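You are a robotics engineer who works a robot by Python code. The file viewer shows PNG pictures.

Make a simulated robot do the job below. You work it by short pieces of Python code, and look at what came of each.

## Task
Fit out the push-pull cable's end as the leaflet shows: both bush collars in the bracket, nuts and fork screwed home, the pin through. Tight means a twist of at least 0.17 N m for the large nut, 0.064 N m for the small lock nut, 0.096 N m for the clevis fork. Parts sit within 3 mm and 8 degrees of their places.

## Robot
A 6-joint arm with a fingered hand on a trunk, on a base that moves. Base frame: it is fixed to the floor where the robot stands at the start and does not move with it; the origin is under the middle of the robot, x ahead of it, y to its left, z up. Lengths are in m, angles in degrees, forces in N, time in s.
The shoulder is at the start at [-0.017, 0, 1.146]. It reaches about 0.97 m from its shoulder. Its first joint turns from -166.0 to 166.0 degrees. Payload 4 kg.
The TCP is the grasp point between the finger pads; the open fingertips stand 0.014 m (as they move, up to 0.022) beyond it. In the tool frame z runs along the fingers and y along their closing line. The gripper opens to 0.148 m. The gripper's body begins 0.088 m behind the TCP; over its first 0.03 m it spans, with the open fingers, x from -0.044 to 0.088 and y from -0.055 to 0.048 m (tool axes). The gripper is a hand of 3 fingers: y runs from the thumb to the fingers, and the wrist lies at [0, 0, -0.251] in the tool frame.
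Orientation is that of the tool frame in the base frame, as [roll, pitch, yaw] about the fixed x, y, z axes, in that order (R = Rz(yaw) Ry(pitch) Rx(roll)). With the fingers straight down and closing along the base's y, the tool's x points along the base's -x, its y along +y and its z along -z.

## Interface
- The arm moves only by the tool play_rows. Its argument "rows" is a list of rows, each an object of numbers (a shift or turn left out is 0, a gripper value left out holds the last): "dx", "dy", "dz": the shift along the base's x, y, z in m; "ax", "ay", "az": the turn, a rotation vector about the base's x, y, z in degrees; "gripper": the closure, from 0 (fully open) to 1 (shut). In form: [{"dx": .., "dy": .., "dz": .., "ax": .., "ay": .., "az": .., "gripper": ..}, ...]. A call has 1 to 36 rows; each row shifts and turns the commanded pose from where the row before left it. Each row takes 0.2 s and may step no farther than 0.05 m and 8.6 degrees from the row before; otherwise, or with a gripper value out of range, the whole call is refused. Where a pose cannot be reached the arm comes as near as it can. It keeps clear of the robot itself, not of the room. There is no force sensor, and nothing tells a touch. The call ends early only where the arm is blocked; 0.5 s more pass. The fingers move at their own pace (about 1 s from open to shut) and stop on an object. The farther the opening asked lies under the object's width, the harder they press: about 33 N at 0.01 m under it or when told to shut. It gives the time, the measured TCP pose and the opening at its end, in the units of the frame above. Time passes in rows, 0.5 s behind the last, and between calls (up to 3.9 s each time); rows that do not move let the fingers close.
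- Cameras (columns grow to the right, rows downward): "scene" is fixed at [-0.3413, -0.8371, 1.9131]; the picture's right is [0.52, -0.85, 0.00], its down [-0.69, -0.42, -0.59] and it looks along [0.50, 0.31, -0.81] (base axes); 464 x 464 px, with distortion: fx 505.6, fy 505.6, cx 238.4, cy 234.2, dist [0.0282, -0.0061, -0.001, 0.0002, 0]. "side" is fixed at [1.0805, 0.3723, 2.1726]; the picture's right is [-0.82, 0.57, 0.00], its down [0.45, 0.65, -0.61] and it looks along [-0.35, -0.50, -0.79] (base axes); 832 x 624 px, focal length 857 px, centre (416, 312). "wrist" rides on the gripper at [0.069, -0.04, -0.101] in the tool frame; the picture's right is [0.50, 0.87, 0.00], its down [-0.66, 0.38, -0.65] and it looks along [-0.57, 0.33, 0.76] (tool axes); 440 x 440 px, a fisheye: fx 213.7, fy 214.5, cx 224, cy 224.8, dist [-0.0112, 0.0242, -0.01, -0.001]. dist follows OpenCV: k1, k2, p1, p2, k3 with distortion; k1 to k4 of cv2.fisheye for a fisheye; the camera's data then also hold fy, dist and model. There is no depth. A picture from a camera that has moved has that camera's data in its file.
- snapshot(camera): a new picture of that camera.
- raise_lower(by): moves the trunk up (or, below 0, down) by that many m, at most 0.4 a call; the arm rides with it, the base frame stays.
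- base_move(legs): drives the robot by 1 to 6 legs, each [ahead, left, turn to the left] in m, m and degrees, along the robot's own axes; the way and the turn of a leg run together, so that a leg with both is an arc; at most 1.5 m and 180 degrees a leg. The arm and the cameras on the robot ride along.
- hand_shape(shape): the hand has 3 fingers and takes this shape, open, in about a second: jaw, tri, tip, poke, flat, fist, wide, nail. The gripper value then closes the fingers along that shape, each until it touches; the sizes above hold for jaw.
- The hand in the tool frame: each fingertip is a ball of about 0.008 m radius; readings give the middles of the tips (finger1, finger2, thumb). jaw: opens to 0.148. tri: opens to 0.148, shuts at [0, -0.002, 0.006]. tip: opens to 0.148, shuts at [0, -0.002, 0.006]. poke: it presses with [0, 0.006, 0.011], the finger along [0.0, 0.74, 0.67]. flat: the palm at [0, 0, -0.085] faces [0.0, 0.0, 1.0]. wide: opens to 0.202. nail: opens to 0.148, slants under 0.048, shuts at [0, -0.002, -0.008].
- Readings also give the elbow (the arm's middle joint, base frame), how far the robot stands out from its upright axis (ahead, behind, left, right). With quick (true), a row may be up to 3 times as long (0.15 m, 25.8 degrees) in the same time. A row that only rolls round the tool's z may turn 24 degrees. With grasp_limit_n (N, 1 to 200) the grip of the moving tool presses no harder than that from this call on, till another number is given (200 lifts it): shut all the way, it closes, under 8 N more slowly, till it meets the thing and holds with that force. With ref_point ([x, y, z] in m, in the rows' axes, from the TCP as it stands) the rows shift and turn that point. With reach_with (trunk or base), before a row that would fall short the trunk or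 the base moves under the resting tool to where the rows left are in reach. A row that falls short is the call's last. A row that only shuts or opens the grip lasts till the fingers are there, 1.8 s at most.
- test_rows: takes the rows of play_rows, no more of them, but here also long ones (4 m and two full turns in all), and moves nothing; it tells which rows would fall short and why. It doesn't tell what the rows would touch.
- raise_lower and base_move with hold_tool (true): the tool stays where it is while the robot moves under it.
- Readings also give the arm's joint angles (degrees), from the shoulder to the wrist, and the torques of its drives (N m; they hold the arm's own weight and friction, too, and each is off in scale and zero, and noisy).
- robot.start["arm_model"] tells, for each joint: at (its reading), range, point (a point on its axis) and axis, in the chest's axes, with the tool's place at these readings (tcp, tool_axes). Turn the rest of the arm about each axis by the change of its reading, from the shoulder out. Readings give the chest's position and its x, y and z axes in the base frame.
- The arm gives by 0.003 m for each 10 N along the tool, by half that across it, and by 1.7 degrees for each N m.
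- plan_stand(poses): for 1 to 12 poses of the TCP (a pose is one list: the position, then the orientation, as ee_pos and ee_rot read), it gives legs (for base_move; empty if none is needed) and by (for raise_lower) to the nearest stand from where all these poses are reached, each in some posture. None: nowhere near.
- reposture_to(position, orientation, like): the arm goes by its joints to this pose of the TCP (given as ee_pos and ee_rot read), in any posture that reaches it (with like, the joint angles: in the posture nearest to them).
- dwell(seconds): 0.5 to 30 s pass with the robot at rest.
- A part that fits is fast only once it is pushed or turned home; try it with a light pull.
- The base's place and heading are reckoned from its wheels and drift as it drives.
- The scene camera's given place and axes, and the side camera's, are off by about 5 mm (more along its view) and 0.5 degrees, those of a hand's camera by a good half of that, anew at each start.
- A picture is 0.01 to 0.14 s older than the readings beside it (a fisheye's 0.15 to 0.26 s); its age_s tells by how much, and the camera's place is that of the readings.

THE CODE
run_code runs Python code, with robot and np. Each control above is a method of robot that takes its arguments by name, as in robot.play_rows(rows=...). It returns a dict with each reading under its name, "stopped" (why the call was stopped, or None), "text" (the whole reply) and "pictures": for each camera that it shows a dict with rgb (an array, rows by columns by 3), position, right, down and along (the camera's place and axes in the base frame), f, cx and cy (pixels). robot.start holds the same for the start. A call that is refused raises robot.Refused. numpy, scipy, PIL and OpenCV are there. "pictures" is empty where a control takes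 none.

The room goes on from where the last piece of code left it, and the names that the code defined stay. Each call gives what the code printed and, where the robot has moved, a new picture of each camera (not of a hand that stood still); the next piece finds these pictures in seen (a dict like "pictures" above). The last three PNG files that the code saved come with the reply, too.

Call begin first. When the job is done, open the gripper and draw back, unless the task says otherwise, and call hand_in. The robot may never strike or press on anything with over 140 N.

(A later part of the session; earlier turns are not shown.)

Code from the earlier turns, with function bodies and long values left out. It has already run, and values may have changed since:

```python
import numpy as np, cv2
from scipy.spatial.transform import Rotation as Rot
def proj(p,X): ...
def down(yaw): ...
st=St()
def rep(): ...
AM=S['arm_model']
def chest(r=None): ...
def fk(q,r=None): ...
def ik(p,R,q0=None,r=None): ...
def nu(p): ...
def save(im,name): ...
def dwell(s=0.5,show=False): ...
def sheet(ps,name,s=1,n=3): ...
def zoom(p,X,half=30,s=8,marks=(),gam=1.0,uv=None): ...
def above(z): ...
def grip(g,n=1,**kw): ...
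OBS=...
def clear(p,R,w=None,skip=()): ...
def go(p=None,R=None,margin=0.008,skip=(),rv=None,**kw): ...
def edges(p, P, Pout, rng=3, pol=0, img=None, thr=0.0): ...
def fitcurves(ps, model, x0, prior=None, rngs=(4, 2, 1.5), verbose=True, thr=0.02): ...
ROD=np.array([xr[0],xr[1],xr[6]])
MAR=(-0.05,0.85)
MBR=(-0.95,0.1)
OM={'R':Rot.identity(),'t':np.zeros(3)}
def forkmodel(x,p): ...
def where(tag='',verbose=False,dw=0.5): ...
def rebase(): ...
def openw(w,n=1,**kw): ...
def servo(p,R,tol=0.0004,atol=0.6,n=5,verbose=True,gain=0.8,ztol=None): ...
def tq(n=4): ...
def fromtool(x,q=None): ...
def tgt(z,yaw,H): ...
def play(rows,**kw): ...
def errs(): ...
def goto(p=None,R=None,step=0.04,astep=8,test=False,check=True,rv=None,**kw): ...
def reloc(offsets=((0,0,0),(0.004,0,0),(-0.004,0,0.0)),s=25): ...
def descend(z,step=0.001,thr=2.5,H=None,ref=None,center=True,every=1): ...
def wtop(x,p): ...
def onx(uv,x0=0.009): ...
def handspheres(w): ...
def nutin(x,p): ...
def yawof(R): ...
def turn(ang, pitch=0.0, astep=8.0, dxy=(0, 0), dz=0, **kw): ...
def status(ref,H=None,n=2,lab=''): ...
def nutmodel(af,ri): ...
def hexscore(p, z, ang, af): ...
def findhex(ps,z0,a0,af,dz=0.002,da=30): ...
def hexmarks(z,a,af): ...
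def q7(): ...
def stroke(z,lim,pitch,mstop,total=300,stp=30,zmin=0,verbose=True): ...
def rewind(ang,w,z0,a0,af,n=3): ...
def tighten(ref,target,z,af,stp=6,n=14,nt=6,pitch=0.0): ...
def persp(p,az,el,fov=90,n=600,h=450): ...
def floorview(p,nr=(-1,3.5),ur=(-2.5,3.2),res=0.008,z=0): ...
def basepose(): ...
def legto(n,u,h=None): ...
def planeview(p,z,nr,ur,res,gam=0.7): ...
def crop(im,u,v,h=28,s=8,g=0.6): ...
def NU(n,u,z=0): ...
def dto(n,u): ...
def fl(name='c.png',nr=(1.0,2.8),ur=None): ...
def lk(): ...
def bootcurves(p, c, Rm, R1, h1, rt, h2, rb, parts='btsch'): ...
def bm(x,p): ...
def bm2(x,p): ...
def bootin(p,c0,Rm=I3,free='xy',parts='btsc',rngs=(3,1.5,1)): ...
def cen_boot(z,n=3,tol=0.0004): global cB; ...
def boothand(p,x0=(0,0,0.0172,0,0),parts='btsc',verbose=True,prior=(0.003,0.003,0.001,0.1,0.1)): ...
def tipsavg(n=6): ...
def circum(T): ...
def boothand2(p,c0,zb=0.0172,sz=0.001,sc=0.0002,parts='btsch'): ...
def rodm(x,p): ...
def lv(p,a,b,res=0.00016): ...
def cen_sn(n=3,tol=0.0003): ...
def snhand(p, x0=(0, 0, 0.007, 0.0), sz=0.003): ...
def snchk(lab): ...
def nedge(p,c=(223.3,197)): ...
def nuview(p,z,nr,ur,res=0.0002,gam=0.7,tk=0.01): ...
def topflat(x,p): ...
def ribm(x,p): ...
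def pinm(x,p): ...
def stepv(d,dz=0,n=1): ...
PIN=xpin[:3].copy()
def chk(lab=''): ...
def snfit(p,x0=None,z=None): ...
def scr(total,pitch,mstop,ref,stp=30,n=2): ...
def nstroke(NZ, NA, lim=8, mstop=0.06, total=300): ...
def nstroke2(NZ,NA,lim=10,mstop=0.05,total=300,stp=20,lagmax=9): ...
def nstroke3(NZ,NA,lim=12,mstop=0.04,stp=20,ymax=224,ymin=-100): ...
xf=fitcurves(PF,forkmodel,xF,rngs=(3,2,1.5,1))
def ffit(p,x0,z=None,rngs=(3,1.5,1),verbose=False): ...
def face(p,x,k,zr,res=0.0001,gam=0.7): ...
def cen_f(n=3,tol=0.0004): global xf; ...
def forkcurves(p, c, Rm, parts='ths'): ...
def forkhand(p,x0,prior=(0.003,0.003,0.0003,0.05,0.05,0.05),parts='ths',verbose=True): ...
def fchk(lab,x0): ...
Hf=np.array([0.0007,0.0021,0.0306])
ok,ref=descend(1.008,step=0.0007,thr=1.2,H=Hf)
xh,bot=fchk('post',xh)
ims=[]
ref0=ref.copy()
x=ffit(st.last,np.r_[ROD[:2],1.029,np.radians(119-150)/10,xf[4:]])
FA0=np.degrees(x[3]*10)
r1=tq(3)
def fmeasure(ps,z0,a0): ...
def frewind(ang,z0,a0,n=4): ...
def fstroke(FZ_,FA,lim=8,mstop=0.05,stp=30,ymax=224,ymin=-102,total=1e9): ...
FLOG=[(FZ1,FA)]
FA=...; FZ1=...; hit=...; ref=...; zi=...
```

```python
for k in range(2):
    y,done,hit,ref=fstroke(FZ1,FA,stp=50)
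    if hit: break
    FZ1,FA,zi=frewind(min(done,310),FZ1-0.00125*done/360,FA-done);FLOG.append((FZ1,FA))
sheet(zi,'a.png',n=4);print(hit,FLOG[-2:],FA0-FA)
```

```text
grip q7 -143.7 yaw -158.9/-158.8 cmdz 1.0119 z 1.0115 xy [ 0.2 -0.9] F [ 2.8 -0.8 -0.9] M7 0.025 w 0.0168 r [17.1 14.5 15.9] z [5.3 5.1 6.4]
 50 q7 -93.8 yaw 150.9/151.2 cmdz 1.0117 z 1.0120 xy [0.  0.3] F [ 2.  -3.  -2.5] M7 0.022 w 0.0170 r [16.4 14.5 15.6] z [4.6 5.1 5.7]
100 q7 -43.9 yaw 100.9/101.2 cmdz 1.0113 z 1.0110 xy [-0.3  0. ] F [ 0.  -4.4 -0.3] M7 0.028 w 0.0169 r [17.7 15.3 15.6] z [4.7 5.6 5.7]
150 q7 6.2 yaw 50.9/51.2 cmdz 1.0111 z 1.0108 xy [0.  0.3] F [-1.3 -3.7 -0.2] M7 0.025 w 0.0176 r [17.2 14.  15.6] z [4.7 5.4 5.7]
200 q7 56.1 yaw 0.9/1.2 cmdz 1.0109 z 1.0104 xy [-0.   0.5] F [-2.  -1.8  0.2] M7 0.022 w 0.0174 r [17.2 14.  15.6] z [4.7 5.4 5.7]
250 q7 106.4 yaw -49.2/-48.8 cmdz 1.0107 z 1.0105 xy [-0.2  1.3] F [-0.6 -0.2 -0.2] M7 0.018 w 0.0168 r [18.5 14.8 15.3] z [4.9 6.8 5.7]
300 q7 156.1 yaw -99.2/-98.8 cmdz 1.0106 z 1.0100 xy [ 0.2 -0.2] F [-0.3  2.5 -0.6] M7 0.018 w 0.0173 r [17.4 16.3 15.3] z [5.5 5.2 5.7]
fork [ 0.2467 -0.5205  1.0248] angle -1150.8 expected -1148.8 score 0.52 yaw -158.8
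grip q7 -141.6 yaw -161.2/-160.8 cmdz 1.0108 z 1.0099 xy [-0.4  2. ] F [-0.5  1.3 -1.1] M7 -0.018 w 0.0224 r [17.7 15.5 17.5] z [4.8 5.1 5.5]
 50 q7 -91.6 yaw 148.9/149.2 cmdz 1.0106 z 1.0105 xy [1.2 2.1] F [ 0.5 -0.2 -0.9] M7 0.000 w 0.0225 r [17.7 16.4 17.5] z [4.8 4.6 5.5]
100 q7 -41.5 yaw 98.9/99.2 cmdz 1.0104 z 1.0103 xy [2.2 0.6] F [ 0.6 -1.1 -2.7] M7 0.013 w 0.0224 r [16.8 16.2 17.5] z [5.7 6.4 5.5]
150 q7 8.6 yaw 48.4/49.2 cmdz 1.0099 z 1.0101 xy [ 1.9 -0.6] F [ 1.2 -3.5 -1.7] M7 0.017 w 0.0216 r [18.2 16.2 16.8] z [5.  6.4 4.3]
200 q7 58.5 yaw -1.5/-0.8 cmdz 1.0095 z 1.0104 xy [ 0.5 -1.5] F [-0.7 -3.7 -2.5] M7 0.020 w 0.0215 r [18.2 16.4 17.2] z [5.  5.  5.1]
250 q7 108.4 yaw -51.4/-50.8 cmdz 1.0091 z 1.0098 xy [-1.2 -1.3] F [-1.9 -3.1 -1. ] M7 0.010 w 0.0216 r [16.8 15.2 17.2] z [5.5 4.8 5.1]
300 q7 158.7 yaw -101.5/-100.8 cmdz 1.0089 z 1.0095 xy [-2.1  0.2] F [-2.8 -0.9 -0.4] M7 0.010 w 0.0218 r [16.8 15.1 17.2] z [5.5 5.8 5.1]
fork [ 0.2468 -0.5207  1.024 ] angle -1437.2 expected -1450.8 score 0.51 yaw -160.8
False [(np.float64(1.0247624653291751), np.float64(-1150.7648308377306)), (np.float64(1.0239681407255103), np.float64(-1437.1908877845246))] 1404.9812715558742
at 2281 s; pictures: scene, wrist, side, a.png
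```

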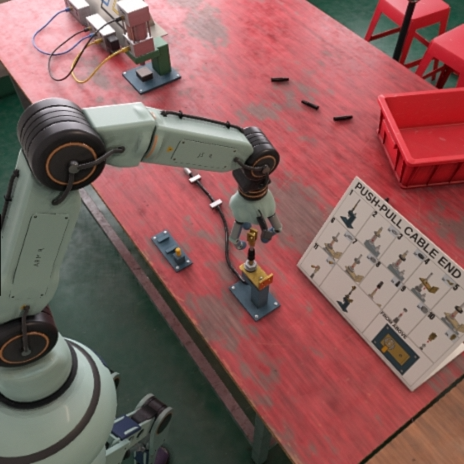

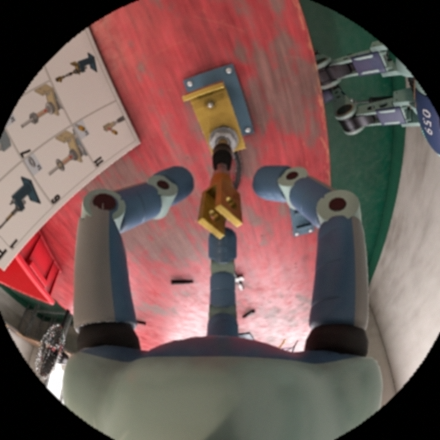

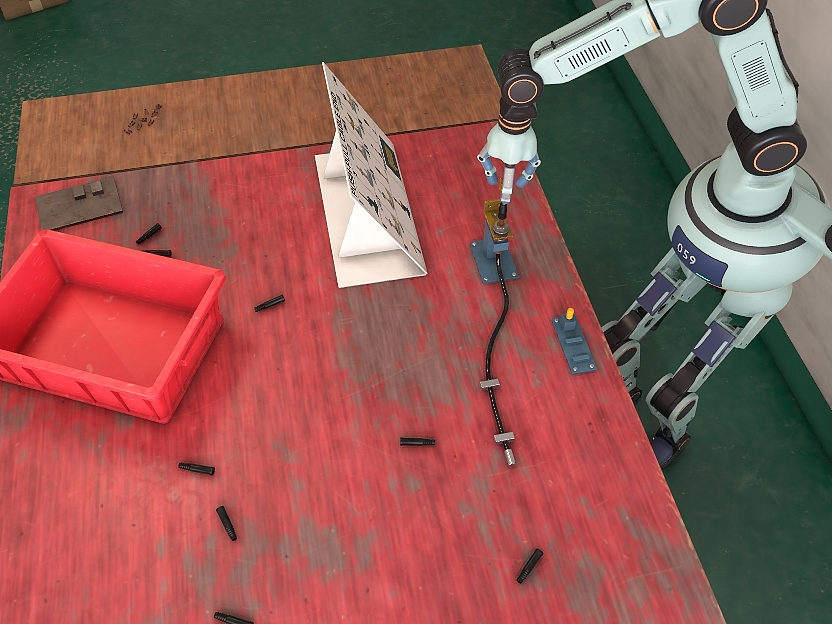

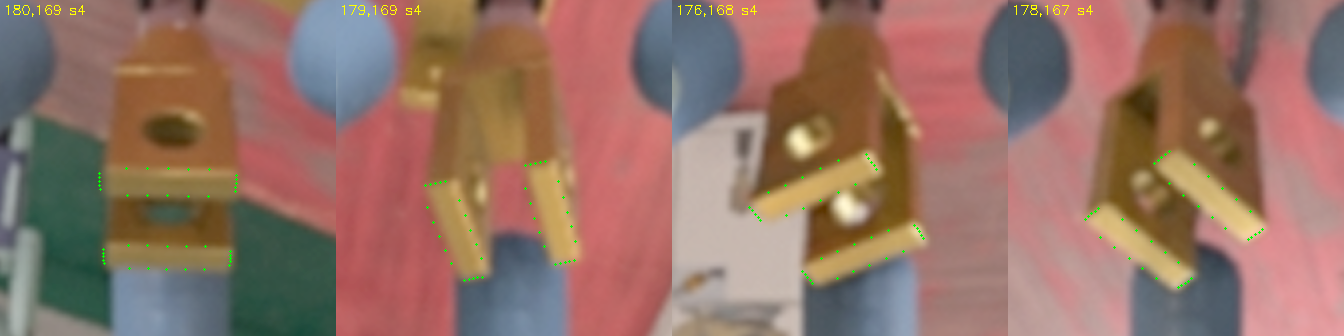

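```python
y,done,hit,ref=fstroke(FZ1,FA,stp=30,total=290,mstop=0.045)
if not hit:
    FZ1,FA,zi=frewind(min(done,310),FZ1-0.00125*done/360,FA-done);FLOG.append((FZ1,FA))
    sheet(zi,'a.png',n=4)
print(hit,y,done,FLOG[-2:],FA0-FA)
```

```text
grip q7 -155.3 yaw -147.5/-147.2 cmdz 1.0100 z 1.0099 xy [0.9 0.1] F [-1.  -0.3 -1. ] M7 -0.012 w 0.0187 r [16.5 17.  17.8] z [4.8 6.1 6.1]
 30 q7 -125.7 yaw -177.4/-177.2 cmdz 1.0099 z 1.0102 xy [0.7 0.3] F [-2.3  0.5 -0.4] M7 0.010 w 0.0190 r [15.6 15.6 17. ] z [6.1 6.4 5.2]
 60 q7 -95.8 yaw 152.6/152.8 cmdz 1.0098 z 1.0103 xy [ 0.3 -0.2] F [-0.4  0.3 -0.3] M7 0.017 w 0.0198 r [16.6 16.9 17. ] z [4.7 5.1 5.2]
 90 q7 -65.9 yaw 122.7/122.8 cmdz 1.0097 z 1.0098 xy [ 0.8 -0.1] F [-2.   0.9 -0. ] M7 0.003 w 0.0183 r [15.4 16.6 17. ] z [6.1 5.8 5.2]
120 q7 -35.7 yaw 92.5/92.8 cmdz 1.0096 z 1.0096 xy [ 0.4 -0.2] F [-0.5  0.4 -0. ] M7 -0.007 w 0.0188 r [15.4 16.6 17. ] z [6.1 5.8 5.2]
150 q7 -5.7 yaw 62.6/62.8 cmdz 1.0094 z 1.0094 xy [-0.  -0.4] F [ 0.4  0.7 -0.3] M7 -0.013 w 0.0193 r [15.4 16.5 17. ] z [6.1 6.  5.2]
180 q7 24.3 yaw 32.6/32.8 cmdz 1.0093 z 1.0093 xy [ 0.  -0.3] F [ 0.8 -0.9 -0.2] M7 0.007 w 0.0195 r [15.  16.5 17. ] z [5.  6.  5.2]
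210 q7 54.6 yaw 2.6/2.8 cmdz 1.0092 z 1.0098 xy [0.  0.2] F [ 1.4 -2.4 -2.1] M7 0.013 w 0.0188 r [14.6 16.5 16.5] z [4.9 6.  5.4]
240 q7 85.0 yaw -27.5/-27.2 cmdz 1.0089 z 1.0091 xy [0.1 0.5] F [ 1.  -3.  -0.3] M7 -0.000 w 0.0195 r [15.8 16.5 16.5] z [5.1 6.  5.4]
270 q7 114.6 yaw -57.4/-57.2 cmdz 1.0088 z 1.0088 xy [0.2 0.7] F [-0.7 -3.9  0. ] M7 0.007 w 0.0196 r [15.8 15.8 16.5] z [5.1 4.1 5.4]
290 q7 135.0 yaw -77.6/-77.2 cmdz 1.0087 z 1.0088 xy [-0.   0.7] F [-0.8 -4.2 -1.6] M7 0.017 w 0.0188 r [16.4 15.9 16.5] z [6.2 5.5 5.4]
fork [ 0.2466 -0.5207  1.0225] angle -1725.9 expected -1727.2 score 0.44 yaw -147.2
False 212.80911221547535 290 [(np.float64(1.0239681407255103), np.float64(-1437.1908877845246)), (np.float64(1.0224712730036214), np.float64(-1725.9316196583832))] 1693.7220034297327
at 2330 s; pictures: scene, wrist, side, a.png
```

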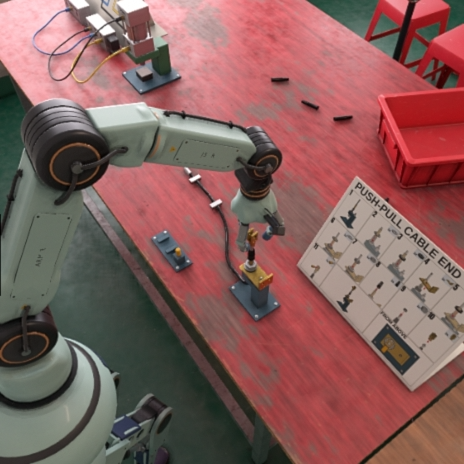

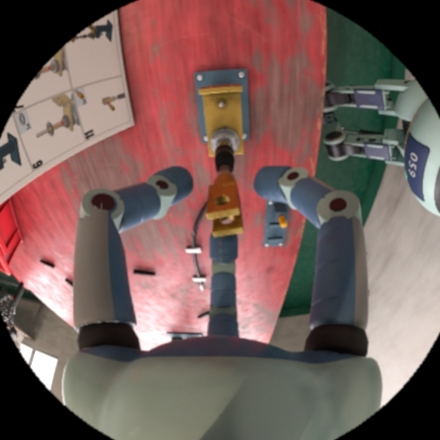

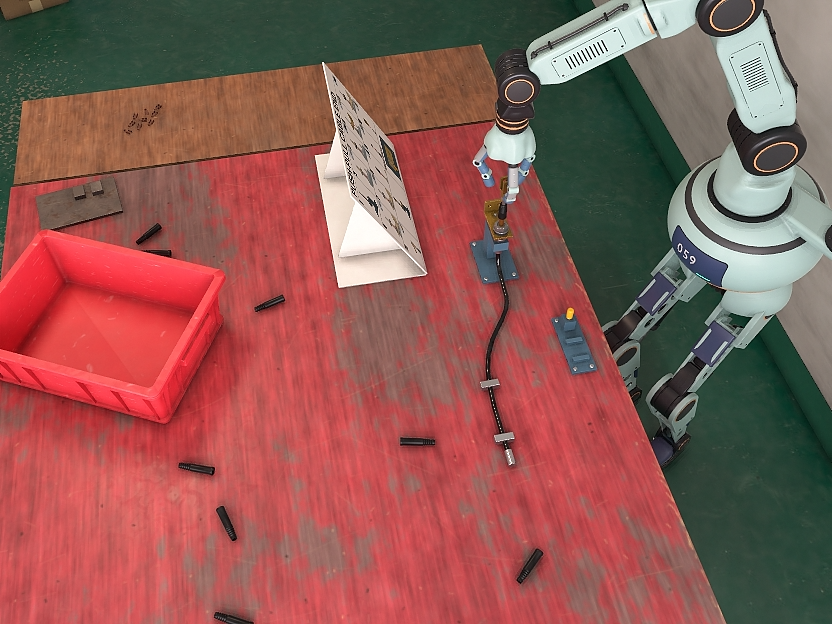

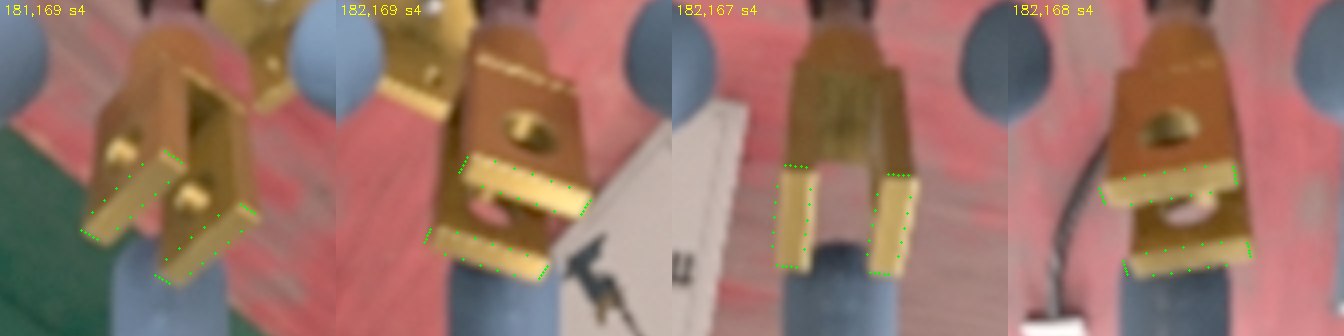

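```python
y,done,hit,ref=fstroke(FZ1,FA,lim=14,stp=10,total=200,mstop=0.045,ymax=226)
x=ffit(st.last,np.r_[ROD[:2],FZ1,np.radians(FA-done+2)/10,xf[4:]]);print(hit,y,done,'angle',np.degrees(x[3]*10)%360-360)
save(zoom(st.last,above(FZ1-0.012),42,6,gam=0.7,marks=[c[0] for c in forkmodel(x,st.last)]),'a.png')
```

```text
grip q7 -167.0 yaw -136.2/-135.9 cmdz 1.0085 z 1.0077 xy [ 0.2 -0.4] F [ 0.9  2.2 -1.8] M7 0.020 w 0.0178 r [15.6 14.9 16.3] z [4.6 4.6 6.1]
 10 q7 -157.3 yaw -145.9/-145.9 cmdz 1.0082 z 1.0078 xy [ 0.4 -0.6] F [ 2.2  2.3 -1. ] M7 0.013 w 0.0169 r [17.1 13.7 16.3] z [5.  5.4 6.1]
 20 q7 -146.7 yaw -156.0/-155.9 cmdz 1.0082 z 1.0081 xy [0.5 0.2] F [ 2.4  2.6 -1.3] M7 0.017 w 0.0168 r [16.5 13.7 16.3] z [6.4 5.4 6.1]
 30 q7 -137.1 yaw -166.0/-165.9 cmdz 1.0080 z 1.0081 xy [0.3 0.4] F [ 3.6  1.1 -1.1] M7 0.013 w 0.0174 r [16.5 13.4 16.3] z [6.4 4.5 6.1]
 40 q7 -127.0 yaw -176.1/-175.9 cmdz 1.0080 z 1.0081 xy [0.1 0.3] F [ 2.6  0.5 -1.7] M7 0.020 w 0.0171 r [16.5 13.4 16.3] z [6.4 4.5 6.1]
 50 q7 -117.0 yaw 174.1/174.1 cmdz 1.0077 z 1.0087 xy [0.3 0.3] F [ 3.2  0.1 -3.5] M7 0.017 w 0.0167 r [16.5 13.1 16.3] z [6.4 5.2 6.1]
 60 q7 -107.4 yaw 164.2/164.1 cmdz 1.0073 z 1.0082 xy [0.6 0.1] F [ 3.1 -0.4 -1.4] M7 0.020 w 0.0182 r [16.6 13.2 15.7] z [5.2 5.  4.9]
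 70 q7 -96.8 yaw 154.1/154.1 cmdz 1.0071 z 1.0081 xy [0.5 0. ] F [ 3.2  0.2 -1.1] M7 0.003 w 0.0180 r [16.6 13.5 15.7] z [5.2 5.  4.9]
 80 q7 -86.9 yaw 143.9/144.1 cmdz 1.0070 z 1.0082 xy [0.3 0.3] F [ 3.6 -1.4 -1.6] M7 0.020 w 0.0180 r [16.6 13.2 15.7] z [5.2 5.2 4.9]
 90 q7 -77.3 yaw 134.2/134.1 cmdz 1.0068 z 1.0081 xy [ 0.6 -0.3] F [ 3.5 -2.1 -1.5] M7 0.057 w 0.0180 r [15.7 13.  16.7] z [4.2 5.  4.7]
True 224.06838034161683 90 angle -10.494871188116804
at 2359 s; pictures: scene, wrist, side, a.png
```

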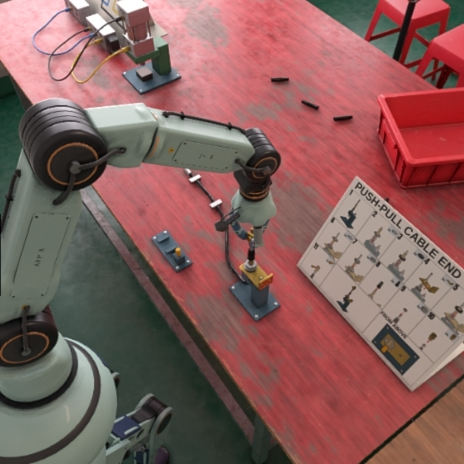

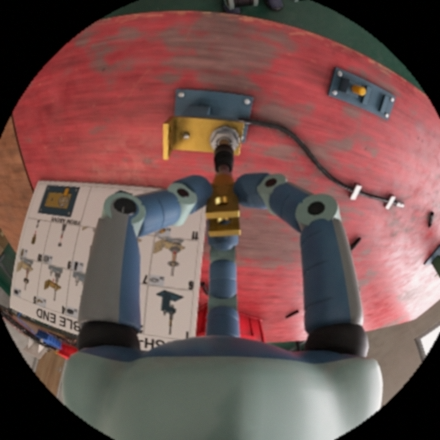

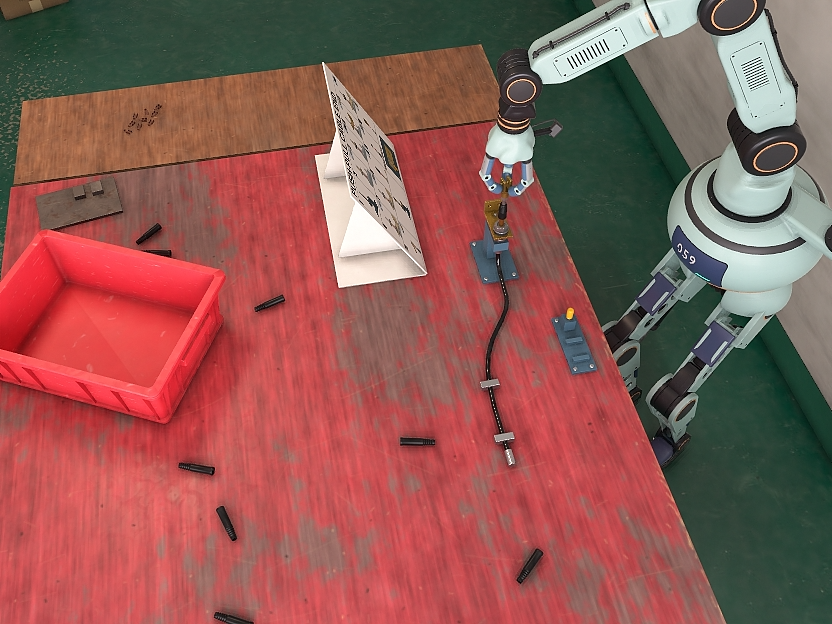

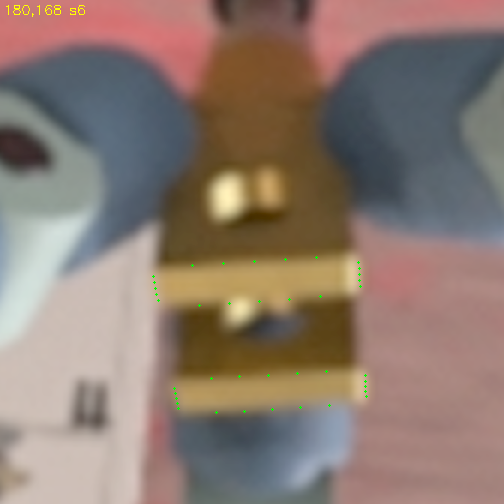

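```python
grip(1.0,grasp_limit_n=24);ims=[]
def fang(a):
    x=ffit(st.last,np.r_[ROD[:2],FZ1,np.radians(a)/10,xf[4:]]);ims.append(zoom(st.last,above(FZ1-0.012),40,4,gam=0.7,marks=[c[0] for c in forkmodel(x,st.last)]));return np.degrees(x[3]*10)
F,M=status(ref,n=6,lab='24N');a=fang(-10.5);print('   angle',round(a,1))
for i in range(12):
    turn(3,0,astep=1.5);F,M=status(ref,n=8,lab=str(i));a=fang(a-2);print('   angle',round(a,1))
    if M>0.155 or a<-27: break
sheet(ims,'a.png',n=5)
```

```text
24N q7 -77.4 yaw 134.2/134.1 cmdz 1.0068 z 1.0077 xy [ 1.  -0.4] F [ 4.  -2.7 -2.3] M7 0.078 w 0.0176 r [16.3 12.1 16.4] z [5.5 4.9 4.8]
   angle -13.3
0 q7 -74.5 yaw 131.3/131.1 cmdz 1.0068 z 1.0078 xy [ 0.9 -0.6] F [ 4.4 -3.9 -3.5] M7 0.101 w 0.0176 r [16.3 14.2 16.4] z [5.5 5.  4.8]
   angle -15.8
1 q7 -71.4 yaw 128.3/128.1 cmdz 1.0068 z 1.0076 xy [ 0.8 -0.5] F [ 4.7 -3.7 -1.7] M7 0.118 w 0.0184 r [14.9 13.4 16.4] z [5.1 5.3 4.8]
   angle -18.5
2 q7 -68.0 yaw 125.1/125.1 cmdz 1.0068 z 1.0076 xy [ 1.  -0.7] F [ 5.1 -3.9 -1.5] M7 0.130 w 0.0183 r [14.9 12.5 16.4] z [5.1 5.4 4.8]
   angle -19.3
3 q7 -65.4 yaw 122.3/122.1 cmdz 1.0068 z 1.0075 xy [ 1.  -0.7] F [ 4.7 -4.1 -1.7] M7 0.154 w 0.0185 r [14.9 13.5 16.4] z [5.1 4.6 4.8]
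   angle -22.0
4 q7 -62.3 yaw 119.1/119.1 cmdz 1.0068 z 1.0074 xy [ 0.9 -0.8] F [ 5.2 -4.4 -1.5] M7 0.166 w 0.0185 r [14.9 12.8 16.4] z [5.1 5.  4.8]
   angle -25.0
at 2388 s; pictures: scene, wrist, side, a.png
```

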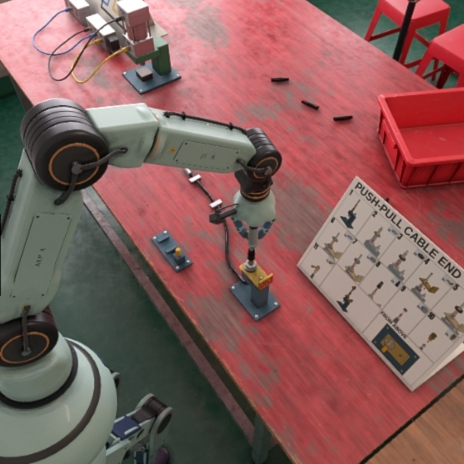

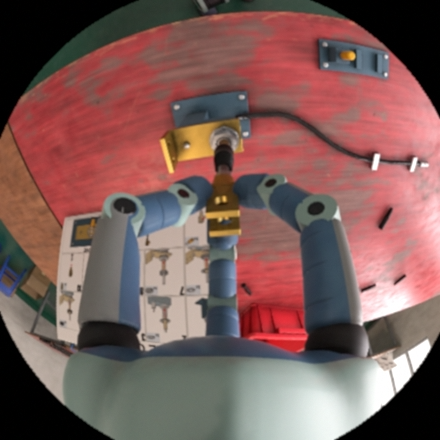

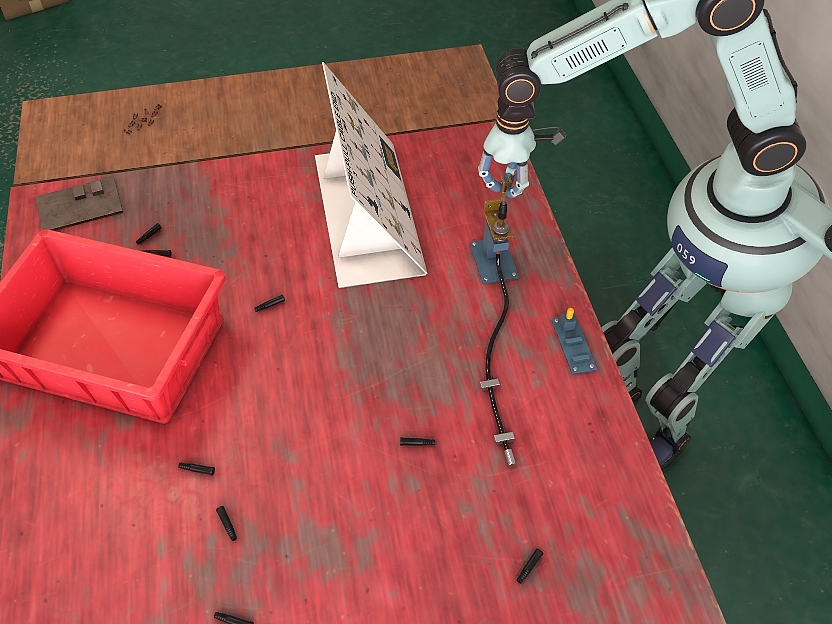

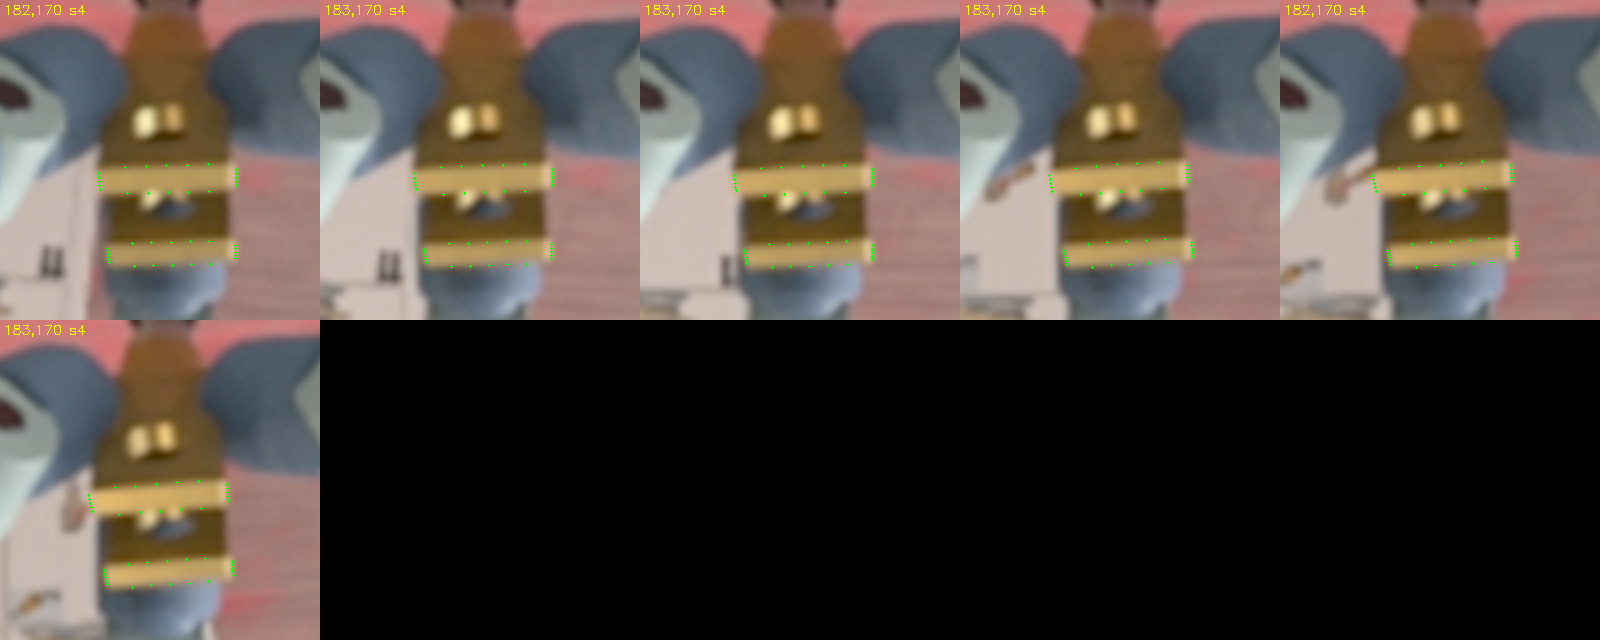

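```python
T1=tq(8)
turn(-2,0,astep=2)
openw(0.06,1);dwell(0.7);T0=tq(8);print('torque step',T1[6]-T0[6],'zero vs ref',T0[6]-ref[6])
rebase()
PG_=[]
for y in (125,170,215,80,35,-10,-55,-100):
    goto(above(1.0),down(y),rv=np.array([0,0,(y-yawof(st.R)+100)%360-100 if abs(y-215)<1 else ((y-yawof(st.R)+180)%360-180)]));where();PG_.append(st.last)
x,sc=fmeasure(PG_,1.0222,-24.5);XF=x.copy();print(x,np.degrees(x[3]*10),sc)
sheet([zoom(p,x[:3]-[0,0,0.015],45,4,gam=0.7,marks=[c[0] for c in forkcurves(p,x[:3],Rot.from_rotvec([0,0,x[3]*10]),'th')]) for p in PG_],'a.png',n=4);rep()
```

```text
torque step 0.16999999999999998 zero vs ref 0.00375
[ 0.2466 -0.5209  1.0224 -0.0439] -25.156666534370185 0.440625
t 2415.5 pos [0.299, -0.5428, 0.999] rot [180.0, -0.2, -104.9] w 0.0609 | cmd [ 0.2465 -0.5208  1.    ] [ 179.8   -0.2 -100. ] 
  q [30.9, 16.4, 0.0, 99.0, 5.5, 56.7, 157.1] tq [1.14, -17.16, -0.07, -6.08, 0.0, -0.03, -0.01] tips [[0.0326, 0.0188, 0.0064], [-0.033, 0.0193, 0.0064], [-0.0002, -0.0378, 0.0062]]
at 2415 s; pictures: scene, wrist, side, a.png
```

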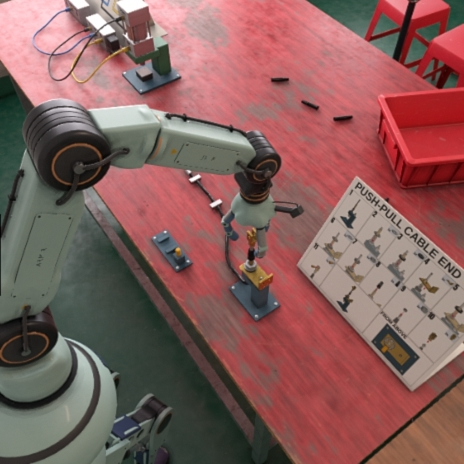

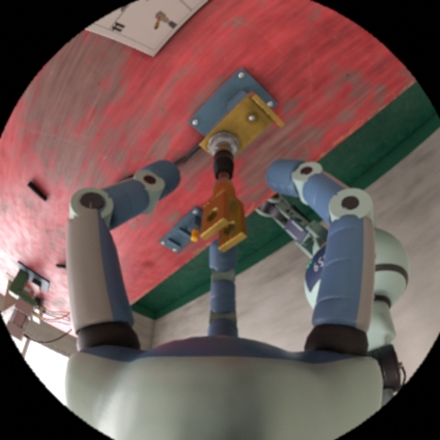

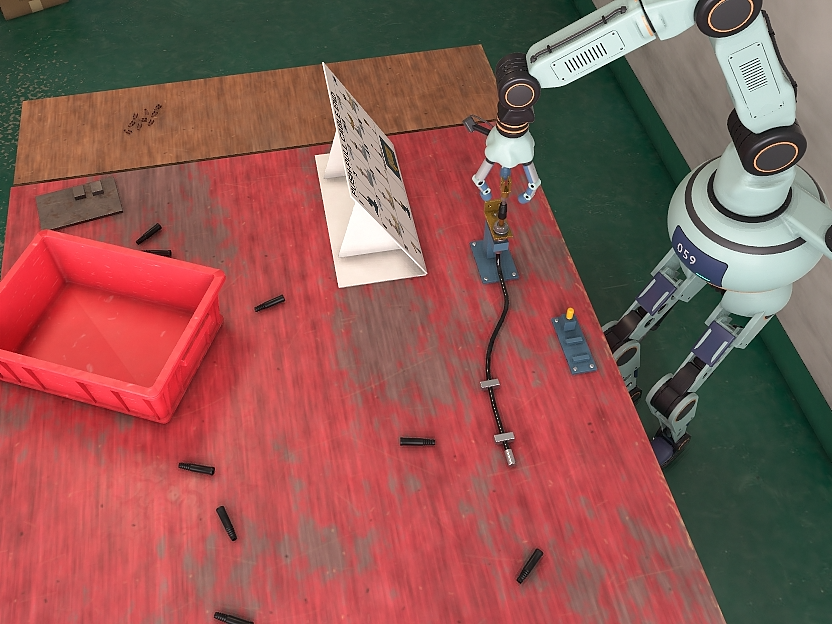

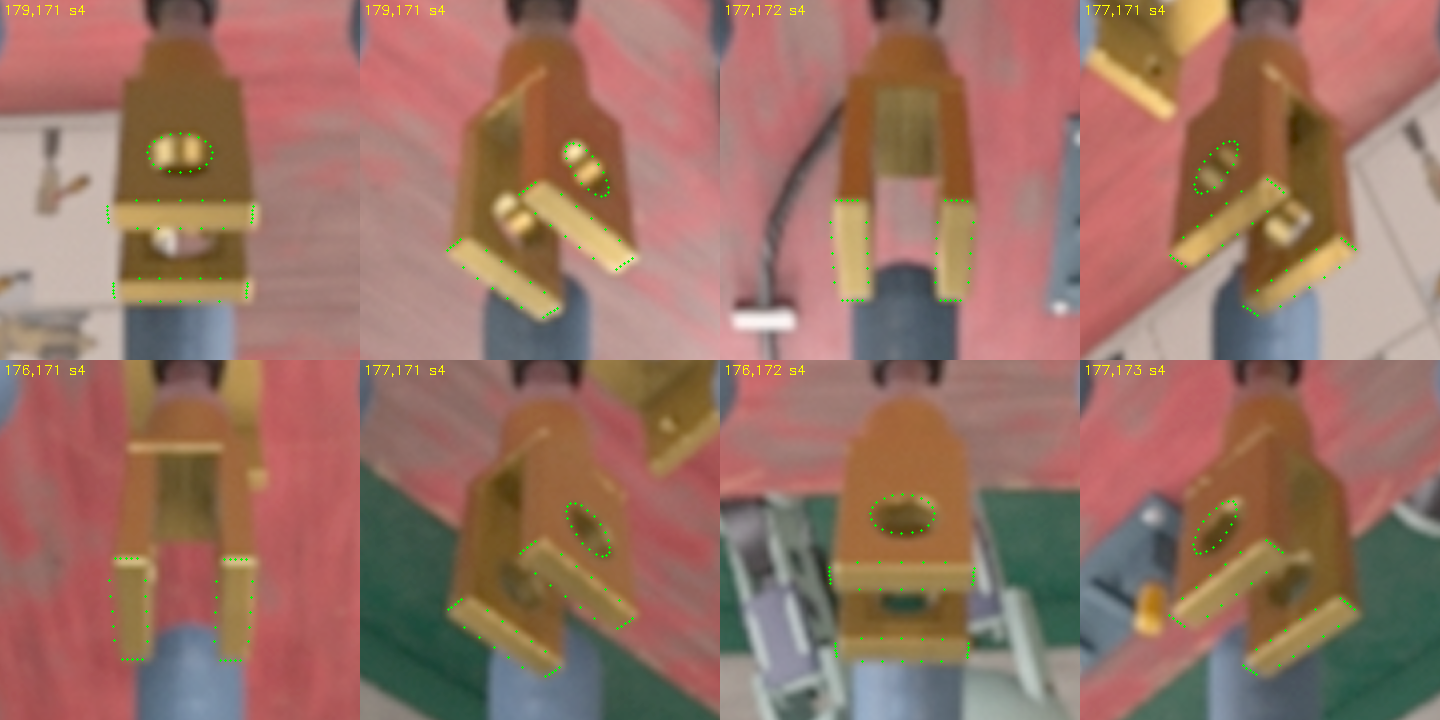

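```python
print(AM)
print(st.r['chest position'],st.r['chest axes'],basepose(),MAR,MBR)
OBS['rod']=(above(0.85),above(1.012),0.013)
AX=np.array([np.cos(XF[3]*10),np.sin(XF[3]*10),0]);HOLE=XF[:3]-[0,0,0.010]
def horiz(roll=0):
    # tool z along AX; roll 0: camera on top
    camdir=np.array([np.cos(np.radians(-30)),np.sin(np.radians(-30)),0])
    A=np.c_[camdir,np.cross([0,0,1],camdir),[0,0,1]]
    up=Rot.from_rotvec(AX*roll,degrees=True).apply([0,0,1.]);B=np.c_[up,np.cross(AX,up),AX]
    return Rot.from_matrix(B@A.T)
def toodo(p,R): 
    Ri=OM['R'].inv();return list(map(float,np.r_[Ri.apply(np.array(p)-OM['t']),(Ri*R).as_euler('xyz',degrees=True)]))
poses=[toodo(HOLE-AX*d,horiz(r)) for d in (0.10,0.03) for r in (0,)]
print(poses);print(robot.plan_stand(poses=poses)['text'])
```

```text
{'at': [144.61, 1.79, 0.0, 125.2, 4.25, 58.17, 122.98], 'range': [[-164.0, 164.0], [-84.0, 118.0], [0.0, 0.0], [2.0, 147.0], [-164.0, 164.0], [-115.0, 115.0], [-172.0, 172.0]], 'point': [[0.03, 0.0, -0.1675], [0.03, 0.0, 0.0], [0.0271, -0.002, 0.1123], [-0.0105, -0.0288, 0.373], [-0.1012, -0.0932, 0.3368], [-0.2542, -0.2019, 0.1954], [-0.2466, -0.2019, 0.1258]], 'axis': [[0.0, 0.0, -1.0], [0.5791, -0.8152, 0.0], [0.0, 0.0, 0.0], [0.5791, -0.8152, 0.0], [-0.6511, -0.4625, -0.6017], [0.5411, -0.8388, 0.0592], [0.1088, 0.0, -0.9941]], 'slides': [False, False, False, False, False, False, False], 'tcp': [-0.2269, -0.2019, -0.0538], 'tool_axes': [[-0.9941, 0.0, -0.1088], [0.0, 1.0, 0.0], [0.1088, 0.0, -0.9941]]}
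[-0.1474, -0.2651, 1.0884] [[0.9841, -0.0719, -0.1625], [0.0729, 0.9973, 0.0], [0.162, -0.0118, 0.9867]] (array([-0.1603, -0.2805,  0.0007]), np.float64(0.6119848694108319)) (-0.05, 0.85) (-0.95, 0.1)
[[0.21197741991396482, -0.4922351452210763, 1.0116980256311956, -89.99999999999999, -60.00000000000001, -119.96865140378104], [0.27261833887180836, -0.527201971613362, 1.0116980256311956, -89.99999999999999, -60.00000000000001, -119.96865140378104]]
legs: [[-0.15, 0.0, 0.0]]
by: 0.0
at 2415 s; pictures: scene, wrist, side
```

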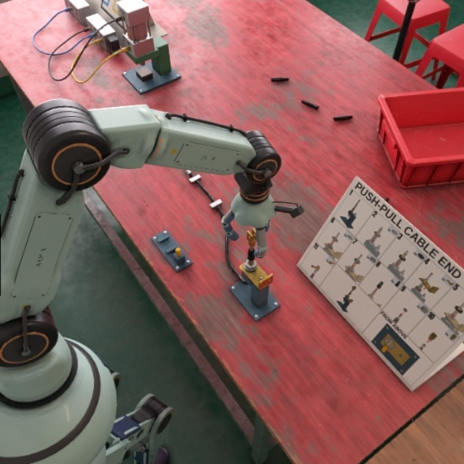

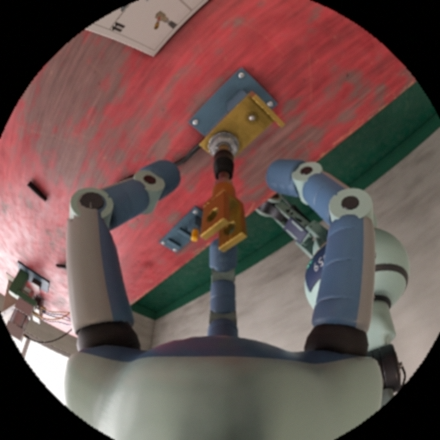

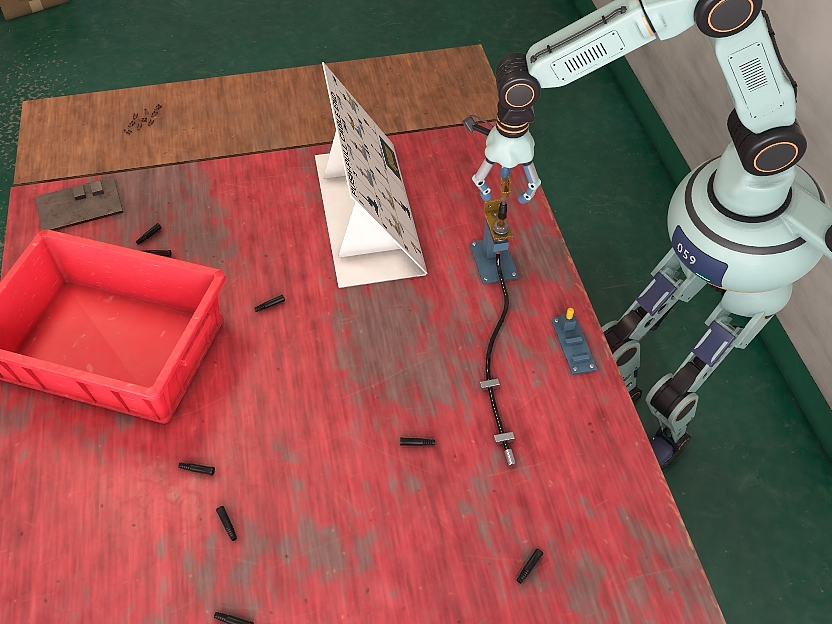

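```python
def stand(n,u,h,dz=0):
    bp,h0=basepose();cp,cR=chest();cp=OM['R'].apply(cp)+OM['t'];cR=OM['R'].as_matrix()@cR
    D=Rot.from_rotvec([0,0,h-h0],degrees=True);cp2=D.apply(cp-bp)+NU(n,u,dz)
    return {'chest position':cp2,'chest axes':(D.as_matrix()@cR).T}
def ikpath(poses,r,q0):
    q=np.array(q0,float);out=[]
    for (p0,R0),(p1,R1) in zip(poses[:-1],poses[1:]):
        rv=(R1*R0.inv()).as_rotvec()
        for t in np.linspace(0,1,9)[1:]:
            q,e=ik(p0+(p1-p0)*t,Rot.from_rotvec(rv*t)*R0,q,r)
        out.append((q,e))
    return out
for (n,u,h) in [(-0.04,-0.05,-23),(-0.04,-0.12,-23),(-0.04,-0.12,-60),(-0.04,-0.2,-60)]:
    r=stand(n,u,h)
    q,e=ik(PIN,down(125),[30,40,0,90,0,45,-80],r);print((n,u,h),'pin',q,e)
    P=[(PIN,down(125)),(PIN+[0,0,0.15],down(125)),(HOLE-AX*0.11,horiz(0)),(HOLE-AX*0.02,horiz(0)),(HOLE-AX*0.07,horiz(90)),(HOLE-AX*0.07,horiz(-89))]
    for q_,e in ikpath(P,r,q): print('    ',q_,e)
```

```text
(-0.04, -0.05, -23) pin [ 31.7  31.    0.  110.9   9.7  30.5 -97.7] 0.0
     [ 33.3  15.2   0.  106.8   6.6  50.4 -95.2] 0.0
     [  70.2   41.3    0.   115.8 -246.2   90.3  -38.5] 0.0
     [  60.5   42.7    0.   107.8 -237.6   83.4  -34.7] 0.0
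     [  65.7   41.7    0.   112.7 -242.1   87.4   53.2] 0.0
     [  65.7   41.7    0.   112.7 -242.1   87.4 -125.8] 0.0
(-0.04, -0.12, -23) pin [  38.4   35.5    0.   102.3   10.1   35.3 -104.3] 0.0
     [  40.2   21.     0.    98.2    7.5   53.9 -102.2] 0.0
     [  72.9   46.9    0.   101.8 -248.7   88.2  -30.3] 0.0
     [  64.1   48.7    0.    93.7 -241.8   81.1  -26.7] 0.0
     [  68.9   47.5    0.    98.7 -245.4   85.2   61.2] 0.0
     [  68.9   47.5    0.    98.7 -245.4   85.2 -117.8] 0.0
(-0.04, -0.12, -60) pin [  3.3  34.2   0.  100.6   0.9  35.8 -98.9] 0.0
     [  3.4  19.9   0.   96.5   0.7  54.3 -98.8] 0.0
     [  37.7   43.7    0.    98.  -251.8   85.6  -28.9] 0.0
     [  29.    46.1    0.    90.1 -245.7   78.3  -25.9] 0.0
     [  33.7   44.5    0.    94.9 -248.9   82.5   62.3] 0.0
     [  33.7   44.5    0.    95.  -248.9   82.5 -116.7] 0.0
(-0.04, -0.2, -60) pin [   9.5   40.4    0.    87.4    2.2   43.1 -106. ] 0.0
     [   9.9   27.6    0.    83.1    1.8   60.1 -105.7] 0.0
     [  39.8   52.2    0.    78.2 -254.4   83.7  -17.6] 0.0
     [  32.    55.4    0.    69.1 -250.3   76.1  -13.9] 0.0
     [  36.3   53.3    0.    74.7 -252.3   80.4   73.8] 0.0
     [  36.2   53.3    0.    74.8 -252.3   80.4 -105.2] 0.0
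at 2415 s; pictures: none, as the robot has not moved
```

```python
go(above(1.08),down(-100),margin=0.002,step=0.02)
go(above(1.08),down(55),rv=np.array([0,0,155.]))
r=dto(-0.045,-0.12)
go([PIN[0],PIN[1],1.05],down(55))
go([PIN[0]+0.03,PIN[1],0.98],down(55))
reloc();print(nu(basepose()[0]),basepose()[1]);rep()
t,R=where(verbose=True)
q=st.last;sheet([zoom(q,PIN,30,7,marks=[PIN]),zoom(q,XF[:3],30,7,marks=[XF[:3]])],'a.png',n=2)
```

```text
None [0.1117, 0.1194, -4.7] [0.474, 0.298, 0.347, 0.317]
leg [0.171 0.407 0.   ] dt 4.2 now [-0.044 -0.115  0.001] 0.1
loc n 591 d [ 4.68  1.19 -1.55] [-0.01  0.05  0.27] med 0.08
loc n 603 d [-0.44  1.15 -0.21] [-0.05 -0.07  0.14] med 0.08
loc n 588 d [ 0.44 -0.52  0.75] [-0.03 -0.08 -0.  ] med 0.08
OM [-0.03 -0.03  5.16] [-0.0931 -0.0063 -0.0007] shift here [-0.0712  0.0252 -0.0002]
[-0.042 -0.116 -0.001] 0.3580027423814691
t 2430.9 pos [0.3284, -0.3334, 0.9777] rot [-180.0, -0.1, 50.1] w 0.0608 | cmd [ 0.2635 -0.3081  0.977 ] [180.   -0.1  55.3] 
  q [59.3, 23.4, 0.0, 96.7, 9.8, 55.5, -29.5] tq [2.21, -17.98, 0.07, -5.85, 0.01, 0.05, 0.04] tips [[0.0326, 0.0188, 0.0064], [-0.033, 0.0193, 0.0064], [-0.0002, -0.0378, 0.0062]]
loc n 590 d [ 0.24 -0.27  0.49] [-0.04 -0.09  0.  ] med 0.08
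at 2431 s; pictures: scene, wrist, side, a.png
```

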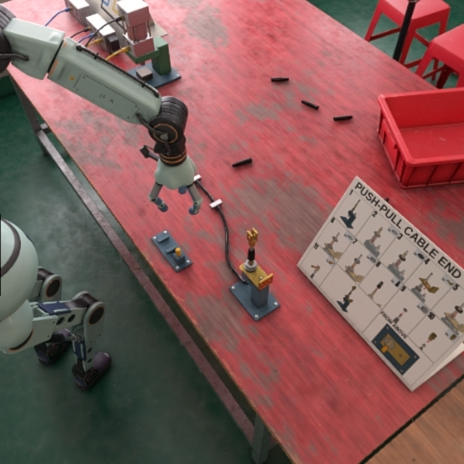

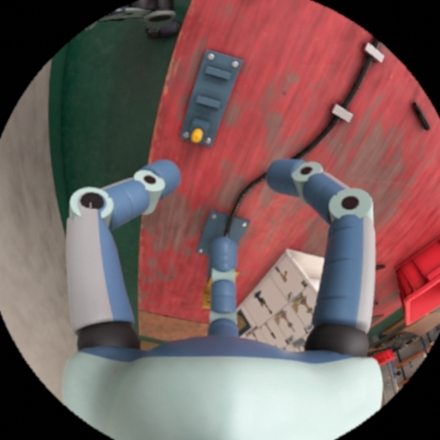

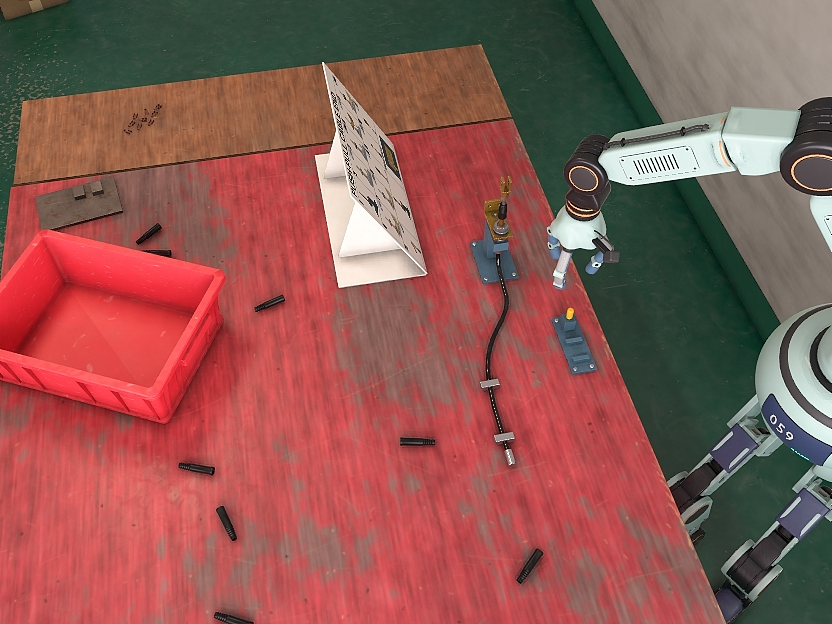

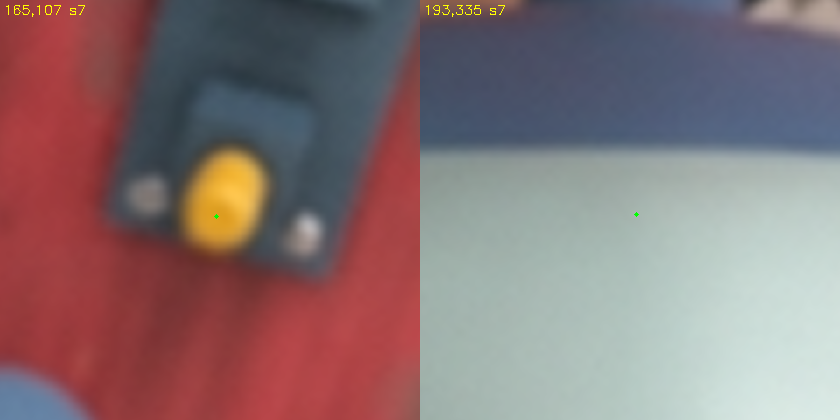

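```python
def mapchest():
    cp,cR=chest();return {'chest position':OM['R'].apply(cp)+OM['t'],'chest axes':(OM['R'].as_matrix()@cR).T}
def jpath(pT,RT,qT0,n=28):
    r=mapchest();q0,e0=ik(st.p,st.R,st.r['joint angles'],r);q1,e1=ik(pT,RT,qT0,r);print(q0,e0,q1,e1)
    W_=[]
    for t in np.linspace(0,1,n+1)[1:]:
        s=t*t*(3-2*t)*0.5+t*0.5
        pp,RR,P,A=fk(q0+(q1-q0)*s,r);W_.append((pp,Rot.from_matrix(RR)))
    W_[-1]=(np.array(pT),RT);return W_
def wrows(W_):
    rows=[];p,R=st.p,st.R
    for p1,R1 in W_:
        d=p1-p;a=(R1*R.inv()).as_rotvec(degrees=True);rows.append(dict(dx=d[0],dy=d[1],dz=d[2],ax=a[0],ay=a[1],az=a[2]));p,R=p1,R1
    return rows
def wtest(rows):
    Ri=OM['R'].inv()
    tr=[dict(zip(('dx','dy','dz','ax','ay','az'),map(float,np.r_[Ri.apply([w['dx'],w['dy'],w['dz']]),Ri.apply([w['ax'],w['ay'],w['az']])]))) for w in rows]
    return robot.test_rows(rows=tr)['text']
go(NU(0.31,0.195,1.0),down(55))
PH=HOLE-AX*0.12
Wp=jpath(PH,horiz(0),[90,45,0,100,110,88,-30])
rows=wrows(Wp);print(wtest(rows))
print(max(np.linalg.norm([w['dx'],w['dy'],w['dz']]) for w in rows),max(np.linalg.norm([w['ax'],w['ay'],w['az']]) for w in rows))
for p,R in Wp[::3]: print(nu(p),nu(R.apply([0,0,1])),clear(p,R),nu(p+R.apply([0,0,0.05])))
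```

```text
[ 65.3  17.7   0.  102.9  10.3  55.9 -35.4] 0.0 [ 96.9  49.1   0.  106.1 110.6  89.9 -32.6] 0.0
every row is in reach
fingertips at the last pose, as now bent (base frame): [[0.176, -0.515, 1.034], [0.193, -0.486, 0.977], [0.21, -0.458, 1.034]]
0.017984733129690914 6.064187740232518
[0.309 0.192 0.996] [ 0.006 -0.035 -0.999] (np.float64(0.1438), 'rod') [0.309 0.19  0.946]
[0.306 0.18  0.98 ] [ 0.044 -0.167 -0.985] (np.float64(0.1419), 'pin') [0.309 0.171 0.931]
[0.31  0.168 0.967] [ 0.13  -0.322 -0.938] (np.float64(0.1219), 'pin') [0.316 0.152 0.92 ]
[0.32  0.162 0.961] [ 0.273 -0.458 -0.846] (np.float64(0.1083), 'pin') [0.334 0.139 0.919]
[0.336 0.171 0.963] [ 0.461 -0.532 -0.71 ] (np.float64(0.104), 'pin') [0.36  0.144 0.928]
[0.351 0.198 0.973] [ 0.66  -0.518 -0.543] (np.float64(0.1111), 'pin') [0.384 0.172 0.946]
[0.357 0.241 0.986] [ 0.83  -0.418 -0.37 ] (np.float64(0.0915), 'rod') [0.399 0.221 0.968]
[0.35  0.292 0.998] [ 0.941 -0.263 -0.212] (np.float64(0.0673), 'rod') [0.397 0.279 0.988]
[0.333 0.34  1.007] [ 0.991 -0.1   -0.086] (np.float64(0.0694), 'rod') [0.382 0.335 1.003]
[0.313 0.377 1.012] [ 0.999  0.032 -0.   ] (np.float64(0.0928), 'rod') [0.363 0.378 1.012]
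at 2432 s; pictures: scene, wrist, side
```

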